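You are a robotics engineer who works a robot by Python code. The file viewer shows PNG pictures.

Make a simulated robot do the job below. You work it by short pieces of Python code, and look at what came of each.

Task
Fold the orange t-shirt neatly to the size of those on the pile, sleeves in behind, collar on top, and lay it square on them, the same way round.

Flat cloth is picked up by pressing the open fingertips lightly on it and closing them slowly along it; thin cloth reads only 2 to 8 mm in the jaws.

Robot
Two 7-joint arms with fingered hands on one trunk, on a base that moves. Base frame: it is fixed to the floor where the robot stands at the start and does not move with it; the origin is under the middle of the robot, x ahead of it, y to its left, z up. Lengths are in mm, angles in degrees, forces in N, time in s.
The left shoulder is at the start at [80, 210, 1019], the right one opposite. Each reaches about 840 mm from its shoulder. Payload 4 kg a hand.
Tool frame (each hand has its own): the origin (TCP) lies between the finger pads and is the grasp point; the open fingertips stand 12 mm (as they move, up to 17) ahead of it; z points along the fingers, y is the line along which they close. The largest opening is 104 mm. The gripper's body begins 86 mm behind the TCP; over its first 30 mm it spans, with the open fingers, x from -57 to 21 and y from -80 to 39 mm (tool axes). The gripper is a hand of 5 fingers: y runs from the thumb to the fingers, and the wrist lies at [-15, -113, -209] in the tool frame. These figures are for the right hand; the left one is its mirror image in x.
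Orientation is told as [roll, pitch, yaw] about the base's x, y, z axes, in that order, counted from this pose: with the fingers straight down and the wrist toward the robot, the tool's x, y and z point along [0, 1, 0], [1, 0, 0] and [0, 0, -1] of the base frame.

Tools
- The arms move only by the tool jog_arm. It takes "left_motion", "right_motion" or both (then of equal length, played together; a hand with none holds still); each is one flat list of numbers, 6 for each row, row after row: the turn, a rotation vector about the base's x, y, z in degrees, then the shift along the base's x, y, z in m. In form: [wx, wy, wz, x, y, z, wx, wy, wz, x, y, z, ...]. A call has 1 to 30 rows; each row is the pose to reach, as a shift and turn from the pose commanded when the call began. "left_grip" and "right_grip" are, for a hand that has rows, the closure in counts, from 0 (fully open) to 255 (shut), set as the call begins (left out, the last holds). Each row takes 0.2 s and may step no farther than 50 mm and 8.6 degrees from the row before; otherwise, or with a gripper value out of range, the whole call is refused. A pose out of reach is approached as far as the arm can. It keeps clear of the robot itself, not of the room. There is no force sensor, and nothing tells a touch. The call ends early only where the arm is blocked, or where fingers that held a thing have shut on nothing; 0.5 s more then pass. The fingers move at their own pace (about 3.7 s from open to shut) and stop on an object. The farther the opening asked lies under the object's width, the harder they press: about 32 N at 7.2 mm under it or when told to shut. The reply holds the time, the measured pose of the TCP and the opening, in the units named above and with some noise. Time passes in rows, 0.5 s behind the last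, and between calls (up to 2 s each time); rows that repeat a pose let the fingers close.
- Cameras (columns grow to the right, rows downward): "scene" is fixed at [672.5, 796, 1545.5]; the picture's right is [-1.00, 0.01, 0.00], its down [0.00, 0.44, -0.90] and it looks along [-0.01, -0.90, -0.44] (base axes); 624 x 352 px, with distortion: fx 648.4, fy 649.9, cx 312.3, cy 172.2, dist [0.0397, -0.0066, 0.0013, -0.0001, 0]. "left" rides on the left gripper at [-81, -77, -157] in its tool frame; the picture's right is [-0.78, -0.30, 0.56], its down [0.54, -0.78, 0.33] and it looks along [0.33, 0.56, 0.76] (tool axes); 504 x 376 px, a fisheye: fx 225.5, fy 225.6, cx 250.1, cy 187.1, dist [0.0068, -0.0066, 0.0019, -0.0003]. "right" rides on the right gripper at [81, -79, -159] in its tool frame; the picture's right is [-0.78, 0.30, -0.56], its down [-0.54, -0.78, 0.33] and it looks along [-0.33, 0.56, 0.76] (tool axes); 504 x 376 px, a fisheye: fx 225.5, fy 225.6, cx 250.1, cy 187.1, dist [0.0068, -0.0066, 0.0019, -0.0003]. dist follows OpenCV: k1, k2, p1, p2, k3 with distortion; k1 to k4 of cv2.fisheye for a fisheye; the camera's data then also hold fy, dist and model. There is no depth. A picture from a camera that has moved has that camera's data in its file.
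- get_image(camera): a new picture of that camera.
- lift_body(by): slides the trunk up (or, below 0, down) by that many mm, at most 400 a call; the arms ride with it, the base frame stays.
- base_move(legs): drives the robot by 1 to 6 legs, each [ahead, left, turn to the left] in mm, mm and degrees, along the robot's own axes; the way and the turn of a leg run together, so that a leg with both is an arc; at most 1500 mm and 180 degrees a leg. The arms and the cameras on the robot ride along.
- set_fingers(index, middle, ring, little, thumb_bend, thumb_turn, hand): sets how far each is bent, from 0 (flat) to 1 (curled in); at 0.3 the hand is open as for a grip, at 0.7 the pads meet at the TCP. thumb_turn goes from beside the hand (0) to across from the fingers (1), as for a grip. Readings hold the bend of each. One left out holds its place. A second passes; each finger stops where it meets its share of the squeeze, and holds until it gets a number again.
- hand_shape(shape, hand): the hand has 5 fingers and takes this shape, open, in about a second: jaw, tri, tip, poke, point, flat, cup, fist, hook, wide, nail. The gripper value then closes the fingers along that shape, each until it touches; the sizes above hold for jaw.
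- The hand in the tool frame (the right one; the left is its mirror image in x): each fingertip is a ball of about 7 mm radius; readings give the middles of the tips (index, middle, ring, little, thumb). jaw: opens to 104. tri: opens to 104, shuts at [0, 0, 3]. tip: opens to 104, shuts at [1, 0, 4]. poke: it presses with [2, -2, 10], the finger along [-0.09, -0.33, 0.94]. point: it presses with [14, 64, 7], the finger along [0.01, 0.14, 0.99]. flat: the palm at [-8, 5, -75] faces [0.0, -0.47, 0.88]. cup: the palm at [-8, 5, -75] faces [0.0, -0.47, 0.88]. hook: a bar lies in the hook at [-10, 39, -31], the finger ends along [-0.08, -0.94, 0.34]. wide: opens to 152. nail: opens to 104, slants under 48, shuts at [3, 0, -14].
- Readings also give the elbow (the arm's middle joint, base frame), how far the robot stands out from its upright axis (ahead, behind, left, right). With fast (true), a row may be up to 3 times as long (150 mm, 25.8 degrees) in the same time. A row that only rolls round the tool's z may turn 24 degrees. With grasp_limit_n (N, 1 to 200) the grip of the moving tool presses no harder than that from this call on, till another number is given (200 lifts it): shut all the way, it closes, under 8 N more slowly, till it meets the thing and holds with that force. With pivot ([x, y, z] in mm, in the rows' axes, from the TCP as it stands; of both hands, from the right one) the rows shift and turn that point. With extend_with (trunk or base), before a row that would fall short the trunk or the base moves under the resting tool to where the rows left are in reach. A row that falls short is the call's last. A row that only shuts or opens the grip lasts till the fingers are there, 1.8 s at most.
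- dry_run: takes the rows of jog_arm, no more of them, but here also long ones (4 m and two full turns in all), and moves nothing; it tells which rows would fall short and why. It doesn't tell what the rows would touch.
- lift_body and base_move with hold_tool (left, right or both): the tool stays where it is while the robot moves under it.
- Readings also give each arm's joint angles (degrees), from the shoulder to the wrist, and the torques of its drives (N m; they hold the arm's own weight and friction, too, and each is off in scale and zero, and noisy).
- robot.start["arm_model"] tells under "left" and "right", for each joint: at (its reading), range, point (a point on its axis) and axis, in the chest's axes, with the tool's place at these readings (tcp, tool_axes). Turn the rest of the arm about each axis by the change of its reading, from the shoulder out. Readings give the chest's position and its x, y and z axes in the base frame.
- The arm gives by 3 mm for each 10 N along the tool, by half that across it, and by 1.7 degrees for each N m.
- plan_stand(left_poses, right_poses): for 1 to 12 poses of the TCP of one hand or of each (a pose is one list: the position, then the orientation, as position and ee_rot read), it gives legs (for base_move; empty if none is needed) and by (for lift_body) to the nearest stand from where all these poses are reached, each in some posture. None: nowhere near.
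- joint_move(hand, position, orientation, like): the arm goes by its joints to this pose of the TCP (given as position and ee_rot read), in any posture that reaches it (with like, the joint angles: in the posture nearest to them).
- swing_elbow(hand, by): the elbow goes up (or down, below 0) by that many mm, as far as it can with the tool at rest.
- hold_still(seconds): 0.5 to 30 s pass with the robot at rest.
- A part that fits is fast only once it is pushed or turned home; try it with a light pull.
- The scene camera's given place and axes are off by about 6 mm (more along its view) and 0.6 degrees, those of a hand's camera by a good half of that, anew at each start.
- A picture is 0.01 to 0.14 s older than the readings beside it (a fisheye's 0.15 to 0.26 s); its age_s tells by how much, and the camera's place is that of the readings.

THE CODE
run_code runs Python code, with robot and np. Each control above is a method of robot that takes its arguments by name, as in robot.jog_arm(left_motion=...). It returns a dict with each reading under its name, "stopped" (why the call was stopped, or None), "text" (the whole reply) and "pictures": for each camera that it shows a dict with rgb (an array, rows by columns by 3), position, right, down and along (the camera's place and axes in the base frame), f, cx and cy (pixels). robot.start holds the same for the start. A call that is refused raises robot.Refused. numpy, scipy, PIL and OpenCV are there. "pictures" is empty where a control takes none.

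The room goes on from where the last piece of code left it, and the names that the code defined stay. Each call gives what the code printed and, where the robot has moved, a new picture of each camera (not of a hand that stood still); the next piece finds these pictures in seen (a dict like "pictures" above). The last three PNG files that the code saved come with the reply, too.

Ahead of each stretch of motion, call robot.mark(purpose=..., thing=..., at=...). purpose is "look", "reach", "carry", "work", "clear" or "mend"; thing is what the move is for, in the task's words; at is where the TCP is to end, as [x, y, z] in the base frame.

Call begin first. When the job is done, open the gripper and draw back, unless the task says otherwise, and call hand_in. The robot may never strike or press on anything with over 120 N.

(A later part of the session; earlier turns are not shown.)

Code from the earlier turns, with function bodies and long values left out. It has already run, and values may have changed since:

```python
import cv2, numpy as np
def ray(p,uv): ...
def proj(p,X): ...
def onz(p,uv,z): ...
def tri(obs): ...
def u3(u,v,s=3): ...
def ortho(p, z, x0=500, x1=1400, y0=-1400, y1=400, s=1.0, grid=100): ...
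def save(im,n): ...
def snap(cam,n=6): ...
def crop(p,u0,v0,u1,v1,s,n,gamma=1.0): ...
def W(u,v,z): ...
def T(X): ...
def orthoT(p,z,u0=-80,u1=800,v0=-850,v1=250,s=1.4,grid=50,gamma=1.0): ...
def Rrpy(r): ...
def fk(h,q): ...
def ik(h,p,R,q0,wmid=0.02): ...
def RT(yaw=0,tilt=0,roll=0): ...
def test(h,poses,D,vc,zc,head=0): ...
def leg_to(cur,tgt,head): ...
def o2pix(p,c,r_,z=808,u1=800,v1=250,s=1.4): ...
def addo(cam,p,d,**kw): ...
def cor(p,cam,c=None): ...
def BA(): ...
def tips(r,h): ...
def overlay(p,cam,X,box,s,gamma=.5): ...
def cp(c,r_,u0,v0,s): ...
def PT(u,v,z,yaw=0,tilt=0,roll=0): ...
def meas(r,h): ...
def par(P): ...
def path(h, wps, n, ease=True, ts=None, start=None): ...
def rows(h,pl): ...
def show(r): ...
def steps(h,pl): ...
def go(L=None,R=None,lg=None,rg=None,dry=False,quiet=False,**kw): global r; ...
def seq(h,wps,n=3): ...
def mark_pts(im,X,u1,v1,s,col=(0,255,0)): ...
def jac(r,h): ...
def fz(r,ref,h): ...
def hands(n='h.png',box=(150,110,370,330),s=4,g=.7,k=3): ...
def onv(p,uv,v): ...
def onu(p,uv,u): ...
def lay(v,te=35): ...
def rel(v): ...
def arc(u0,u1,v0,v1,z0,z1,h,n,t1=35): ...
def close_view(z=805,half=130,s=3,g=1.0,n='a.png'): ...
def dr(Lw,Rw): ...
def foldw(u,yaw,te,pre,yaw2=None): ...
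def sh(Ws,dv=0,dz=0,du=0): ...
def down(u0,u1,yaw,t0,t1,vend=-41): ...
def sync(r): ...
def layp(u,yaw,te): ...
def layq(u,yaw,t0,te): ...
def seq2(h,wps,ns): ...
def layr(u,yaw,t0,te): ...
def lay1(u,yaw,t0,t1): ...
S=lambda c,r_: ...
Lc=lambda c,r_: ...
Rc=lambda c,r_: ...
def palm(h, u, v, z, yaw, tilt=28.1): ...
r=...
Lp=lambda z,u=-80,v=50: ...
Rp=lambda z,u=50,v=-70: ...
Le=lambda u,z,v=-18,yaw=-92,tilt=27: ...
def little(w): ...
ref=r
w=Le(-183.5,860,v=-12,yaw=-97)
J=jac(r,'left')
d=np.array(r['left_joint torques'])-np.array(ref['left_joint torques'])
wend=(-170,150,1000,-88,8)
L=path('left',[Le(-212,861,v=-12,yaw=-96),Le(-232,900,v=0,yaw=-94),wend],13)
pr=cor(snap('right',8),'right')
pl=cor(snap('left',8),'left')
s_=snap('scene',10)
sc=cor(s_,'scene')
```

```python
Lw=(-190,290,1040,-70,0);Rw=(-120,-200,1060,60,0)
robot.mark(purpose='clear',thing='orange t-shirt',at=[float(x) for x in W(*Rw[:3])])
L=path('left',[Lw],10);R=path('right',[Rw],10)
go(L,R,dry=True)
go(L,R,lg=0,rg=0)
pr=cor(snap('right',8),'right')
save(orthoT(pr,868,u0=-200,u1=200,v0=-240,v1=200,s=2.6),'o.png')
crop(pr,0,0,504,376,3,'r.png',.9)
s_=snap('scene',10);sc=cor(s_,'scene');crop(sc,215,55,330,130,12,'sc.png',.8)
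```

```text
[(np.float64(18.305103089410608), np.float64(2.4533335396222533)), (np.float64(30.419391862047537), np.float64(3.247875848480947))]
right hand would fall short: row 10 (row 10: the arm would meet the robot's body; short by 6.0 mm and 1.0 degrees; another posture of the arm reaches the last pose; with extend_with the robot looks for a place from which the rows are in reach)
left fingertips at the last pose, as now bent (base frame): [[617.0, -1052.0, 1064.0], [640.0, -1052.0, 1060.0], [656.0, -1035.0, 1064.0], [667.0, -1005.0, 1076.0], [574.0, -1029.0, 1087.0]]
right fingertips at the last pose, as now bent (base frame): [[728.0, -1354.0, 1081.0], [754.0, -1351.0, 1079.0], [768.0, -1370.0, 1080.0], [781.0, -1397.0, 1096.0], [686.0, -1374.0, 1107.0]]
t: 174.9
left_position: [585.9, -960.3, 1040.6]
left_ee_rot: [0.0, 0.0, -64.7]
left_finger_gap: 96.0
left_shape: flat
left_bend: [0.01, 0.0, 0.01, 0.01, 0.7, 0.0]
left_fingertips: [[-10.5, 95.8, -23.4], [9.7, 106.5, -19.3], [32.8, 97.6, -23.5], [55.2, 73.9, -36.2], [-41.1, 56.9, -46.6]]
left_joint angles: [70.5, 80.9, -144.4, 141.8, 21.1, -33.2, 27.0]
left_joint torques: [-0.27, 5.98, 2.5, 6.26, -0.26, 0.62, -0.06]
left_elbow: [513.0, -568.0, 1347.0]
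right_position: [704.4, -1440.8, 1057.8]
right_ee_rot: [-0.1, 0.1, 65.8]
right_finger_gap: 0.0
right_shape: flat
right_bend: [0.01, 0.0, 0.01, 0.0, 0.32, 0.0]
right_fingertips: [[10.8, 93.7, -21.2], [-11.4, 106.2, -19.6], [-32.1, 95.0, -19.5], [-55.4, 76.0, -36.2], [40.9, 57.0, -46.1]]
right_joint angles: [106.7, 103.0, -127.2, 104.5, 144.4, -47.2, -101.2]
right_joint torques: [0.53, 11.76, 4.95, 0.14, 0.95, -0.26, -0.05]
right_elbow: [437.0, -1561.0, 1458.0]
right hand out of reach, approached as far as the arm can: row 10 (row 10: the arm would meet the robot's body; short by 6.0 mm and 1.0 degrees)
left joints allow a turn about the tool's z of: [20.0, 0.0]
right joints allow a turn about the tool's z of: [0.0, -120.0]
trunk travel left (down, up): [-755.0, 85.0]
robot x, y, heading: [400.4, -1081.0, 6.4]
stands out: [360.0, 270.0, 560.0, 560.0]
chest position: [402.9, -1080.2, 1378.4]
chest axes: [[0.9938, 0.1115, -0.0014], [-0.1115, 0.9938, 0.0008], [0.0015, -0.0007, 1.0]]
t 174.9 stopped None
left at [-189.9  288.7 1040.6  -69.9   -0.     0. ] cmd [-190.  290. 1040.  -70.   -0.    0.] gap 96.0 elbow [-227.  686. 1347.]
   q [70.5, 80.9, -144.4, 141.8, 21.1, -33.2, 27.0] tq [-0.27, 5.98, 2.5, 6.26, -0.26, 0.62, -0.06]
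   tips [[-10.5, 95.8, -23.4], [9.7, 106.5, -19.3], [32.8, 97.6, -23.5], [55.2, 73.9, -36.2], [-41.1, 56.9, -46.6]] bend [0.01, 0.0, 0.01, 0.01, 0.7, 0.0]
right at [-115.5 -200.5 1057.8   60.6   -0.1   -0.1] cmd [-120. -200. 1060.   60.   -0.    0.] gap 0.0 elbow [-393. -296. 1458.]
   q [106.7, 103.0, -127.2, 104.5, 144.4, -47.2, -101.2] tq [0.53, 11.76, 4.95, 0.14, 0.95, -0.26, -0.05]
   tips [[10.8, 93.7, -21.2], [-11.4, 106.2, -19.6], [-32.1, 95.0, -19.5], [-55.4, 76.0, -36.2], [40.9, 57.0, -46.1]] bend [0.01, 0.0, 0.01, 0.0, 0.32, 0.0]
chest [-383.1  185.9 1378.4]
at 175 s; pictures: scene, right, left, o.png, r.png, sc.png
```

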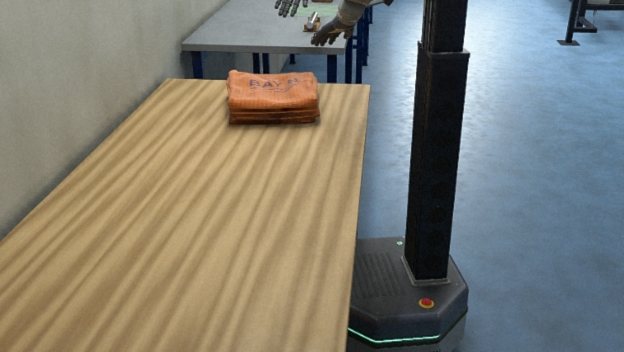

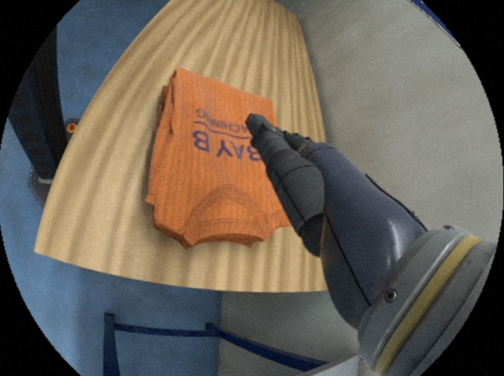

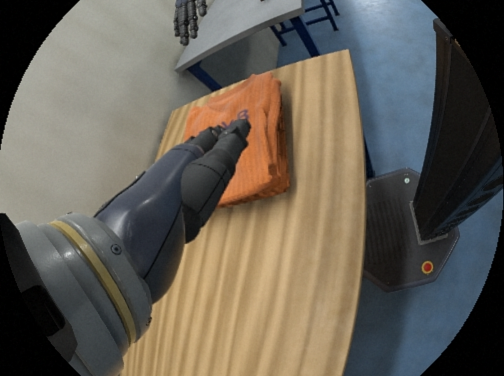

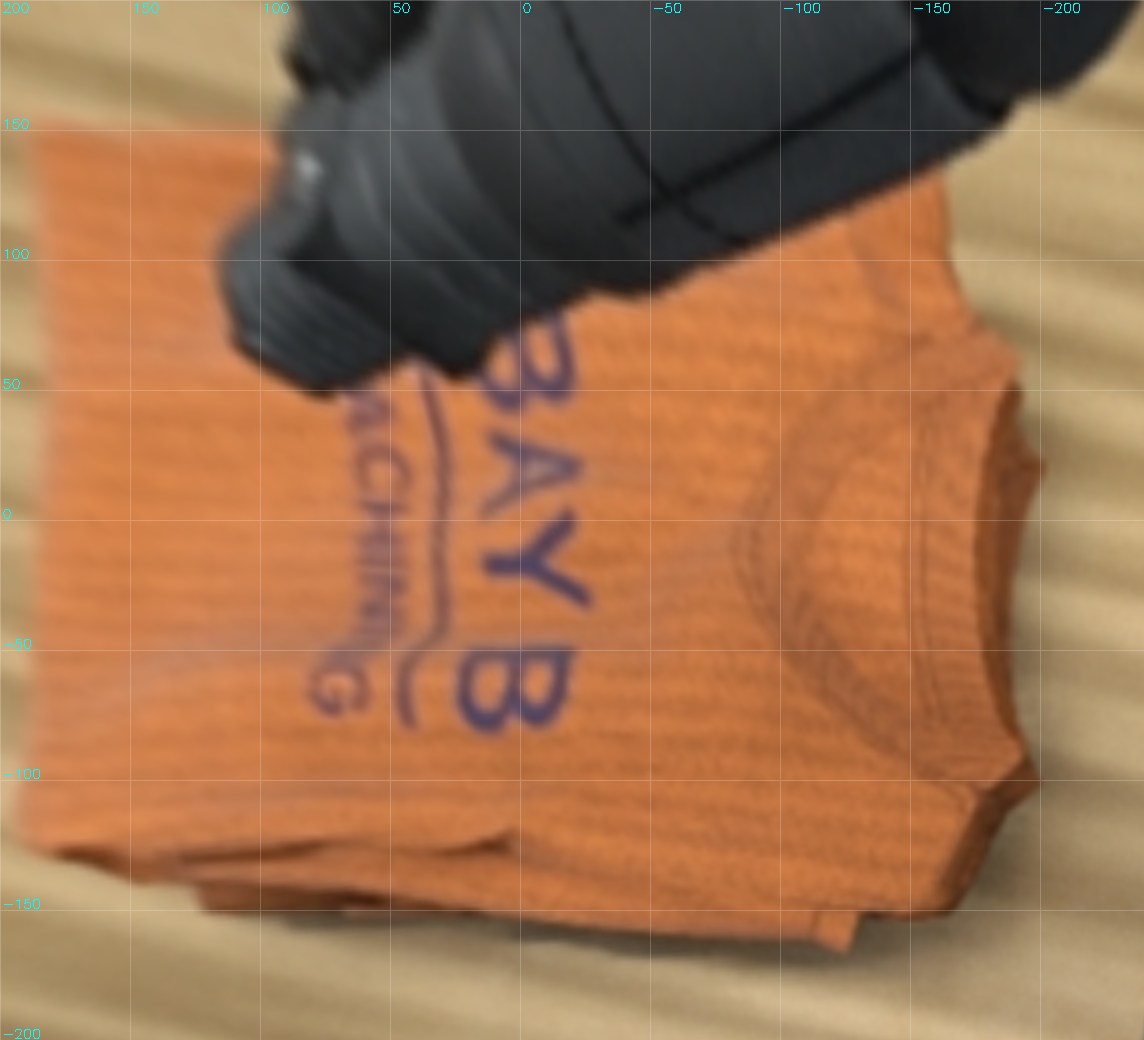

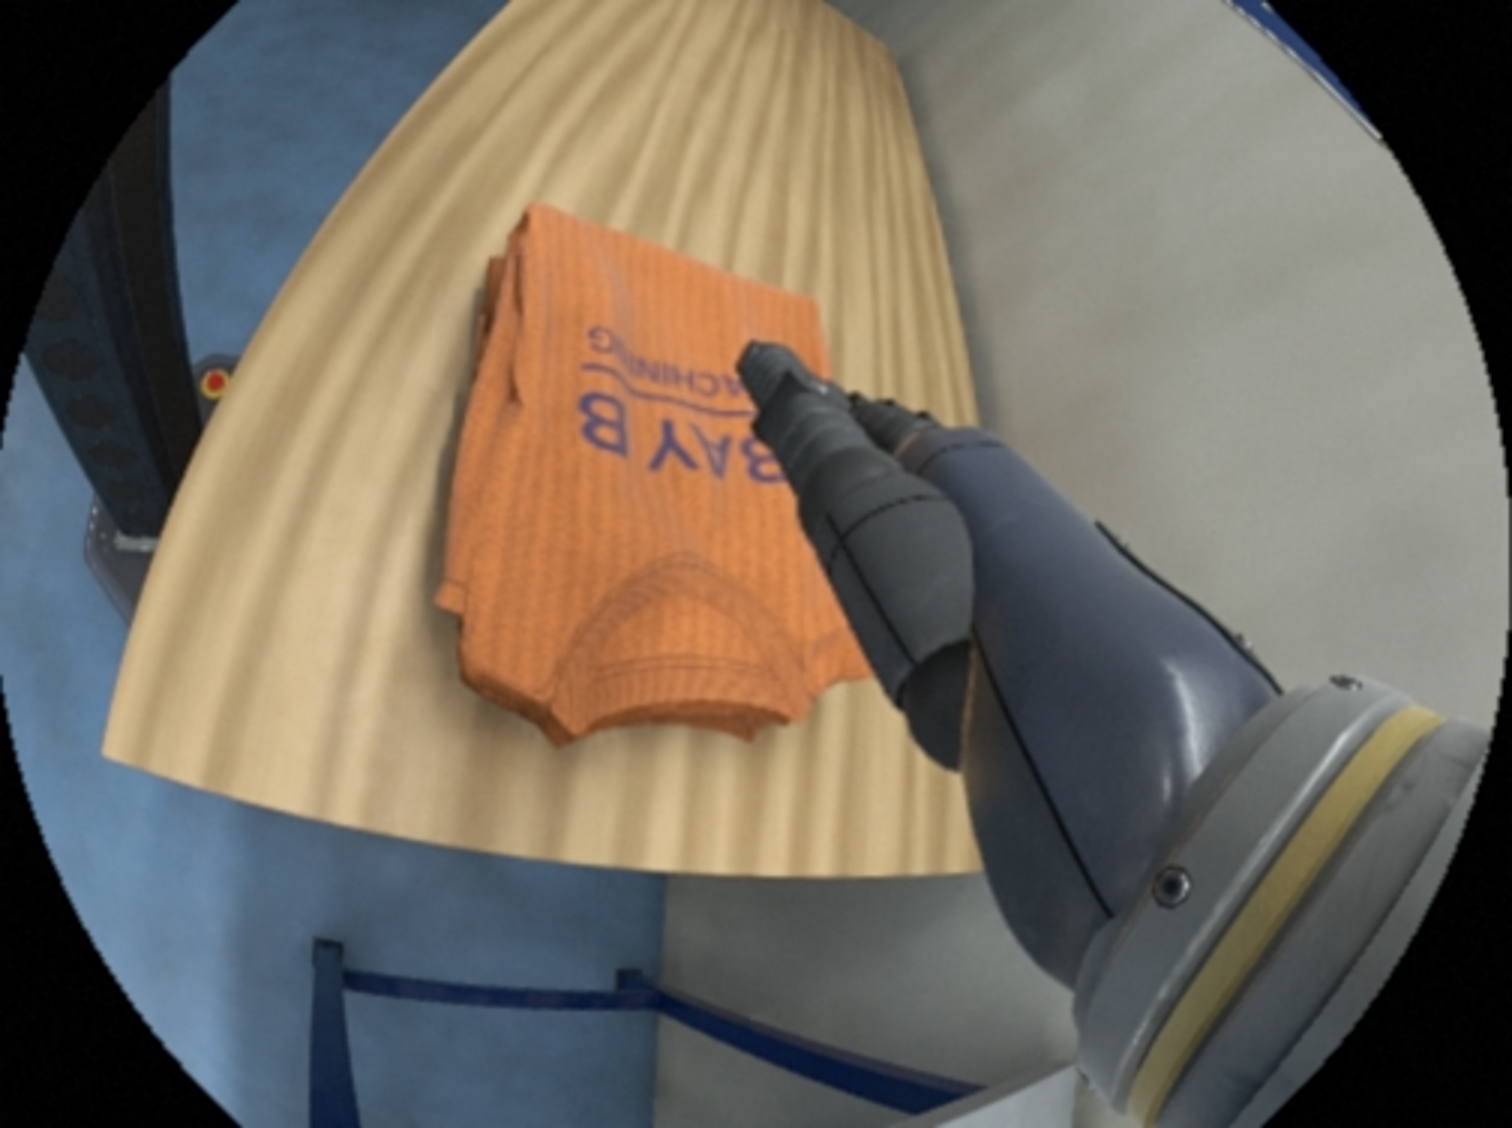

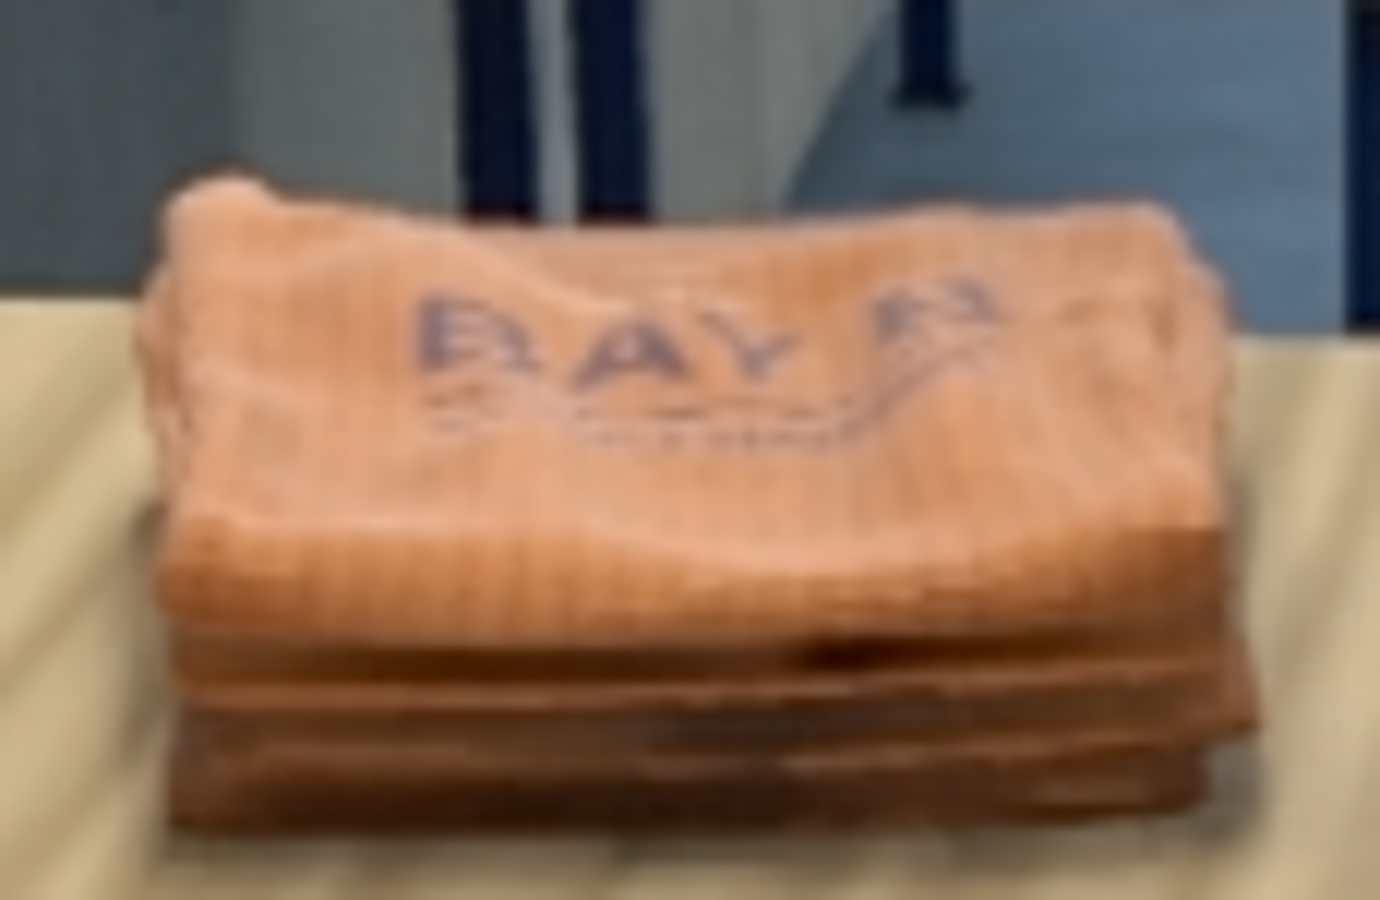

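```python
robot.mark(purpose='clear',thing='orange t-shirt',at=[float(x) for x in r['right_position']])
r=robot.hand_shape(shape='jaw',hand='right');show(r)
pr=cor(snap('right',8),'right');pl=cor(snap('left',8),'left')
crop(pr,100,40,340,280,5,'r.png',.9)
crop(pl,150,40,330,230,6,'l.png',.9)
s_=snap('scene',10);crop(s_,160,20,400,160,6,'sc.png',.9)
```

```text
t 175.8 stopped None
left at [-190.3  288.9 1040.4  -69.9   -0.     0. ] cmd [-190.  290. 1040.  -70.   -0.    0.] gap 96.0 elbow [-227.  686. 1346.]
   q [70.5, 80.8, -144.4, 141.8, 21.0, -33.4, 27.0] tq [0.22, 6.01, 2.78, 6.2, -0.21, 0.69, -0.08]
   tips [[-10.5, 95.8, -23.4], [9.7, 106.5, -19.3], [32.8, 97.6, -23.5], [55.2, 73.9, -36.2], [-41.1, 56.9, -46.6]] bend [0.01, 0.0, 0.01, 0.01, 0.7, 0.0]
right at [-115.2 -199.7 1058.1   60.7   -0.1   -0.1] cmd [-120. -200. 1060.   60.   -0.    0.] gap 98.6 elbow [-393. -296. 1457.]
   q [106.5, 102.9, -127.2, 104.5, 144.2, -47.2, -101.0] tq [-0.29, 11.36, 4.84, 0.16, 0.95, -0.15, -0.04]
   tips [[6.0, 55.5, 4.2], [-11.2, 62.1, 4.4], [-27.9, 62.0, -1.4], [-43.7, 58.0, -20.9], [7.2, -52.9, 4.4]] bend [0.32, 0.29, 0.29, 0.26, 0.33, 0.91]
chest [-383.5  186.3 1378.4]
at 176 s; pictures: scene, right, r.png, l.png, sc.png
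```

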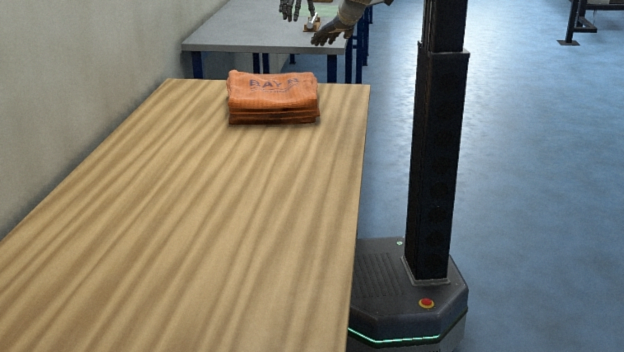

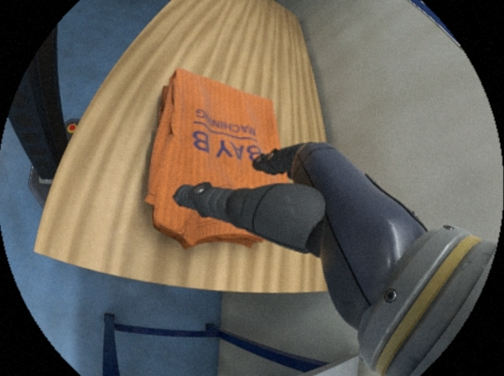

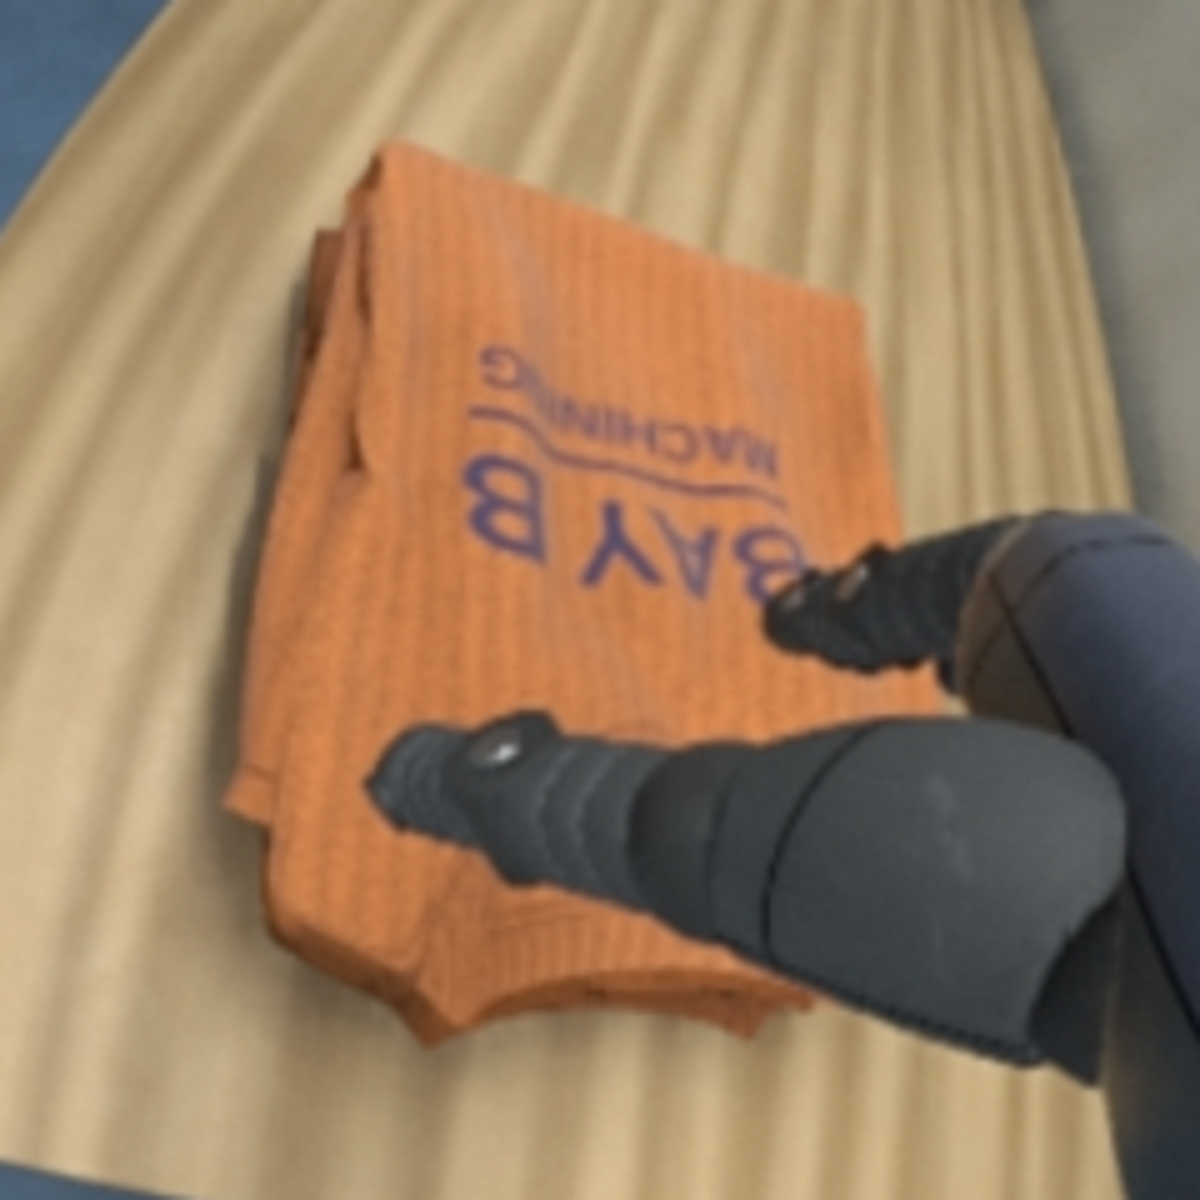

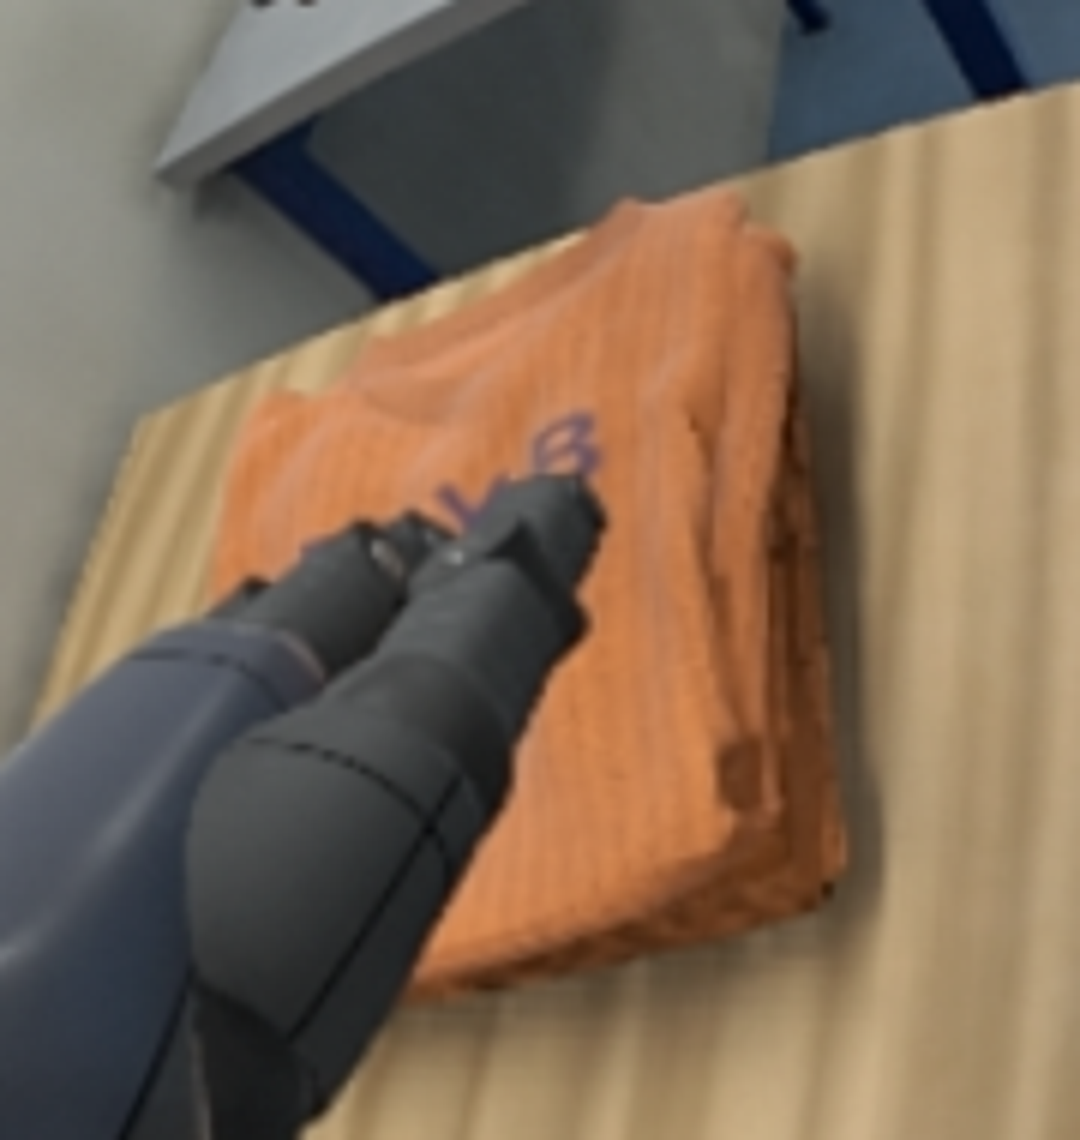

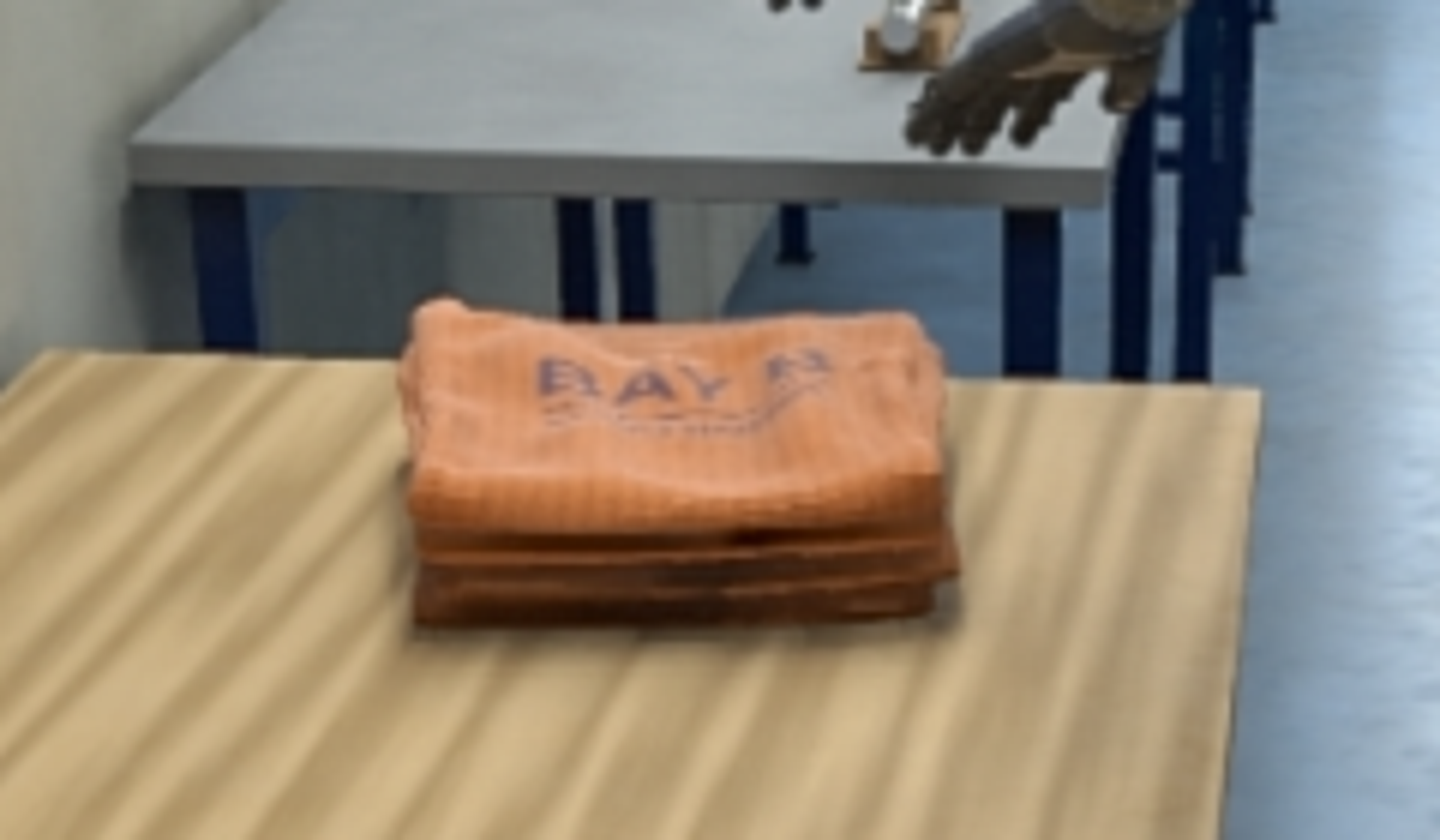

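Request:
hand_in()

```text
Handed in.
```

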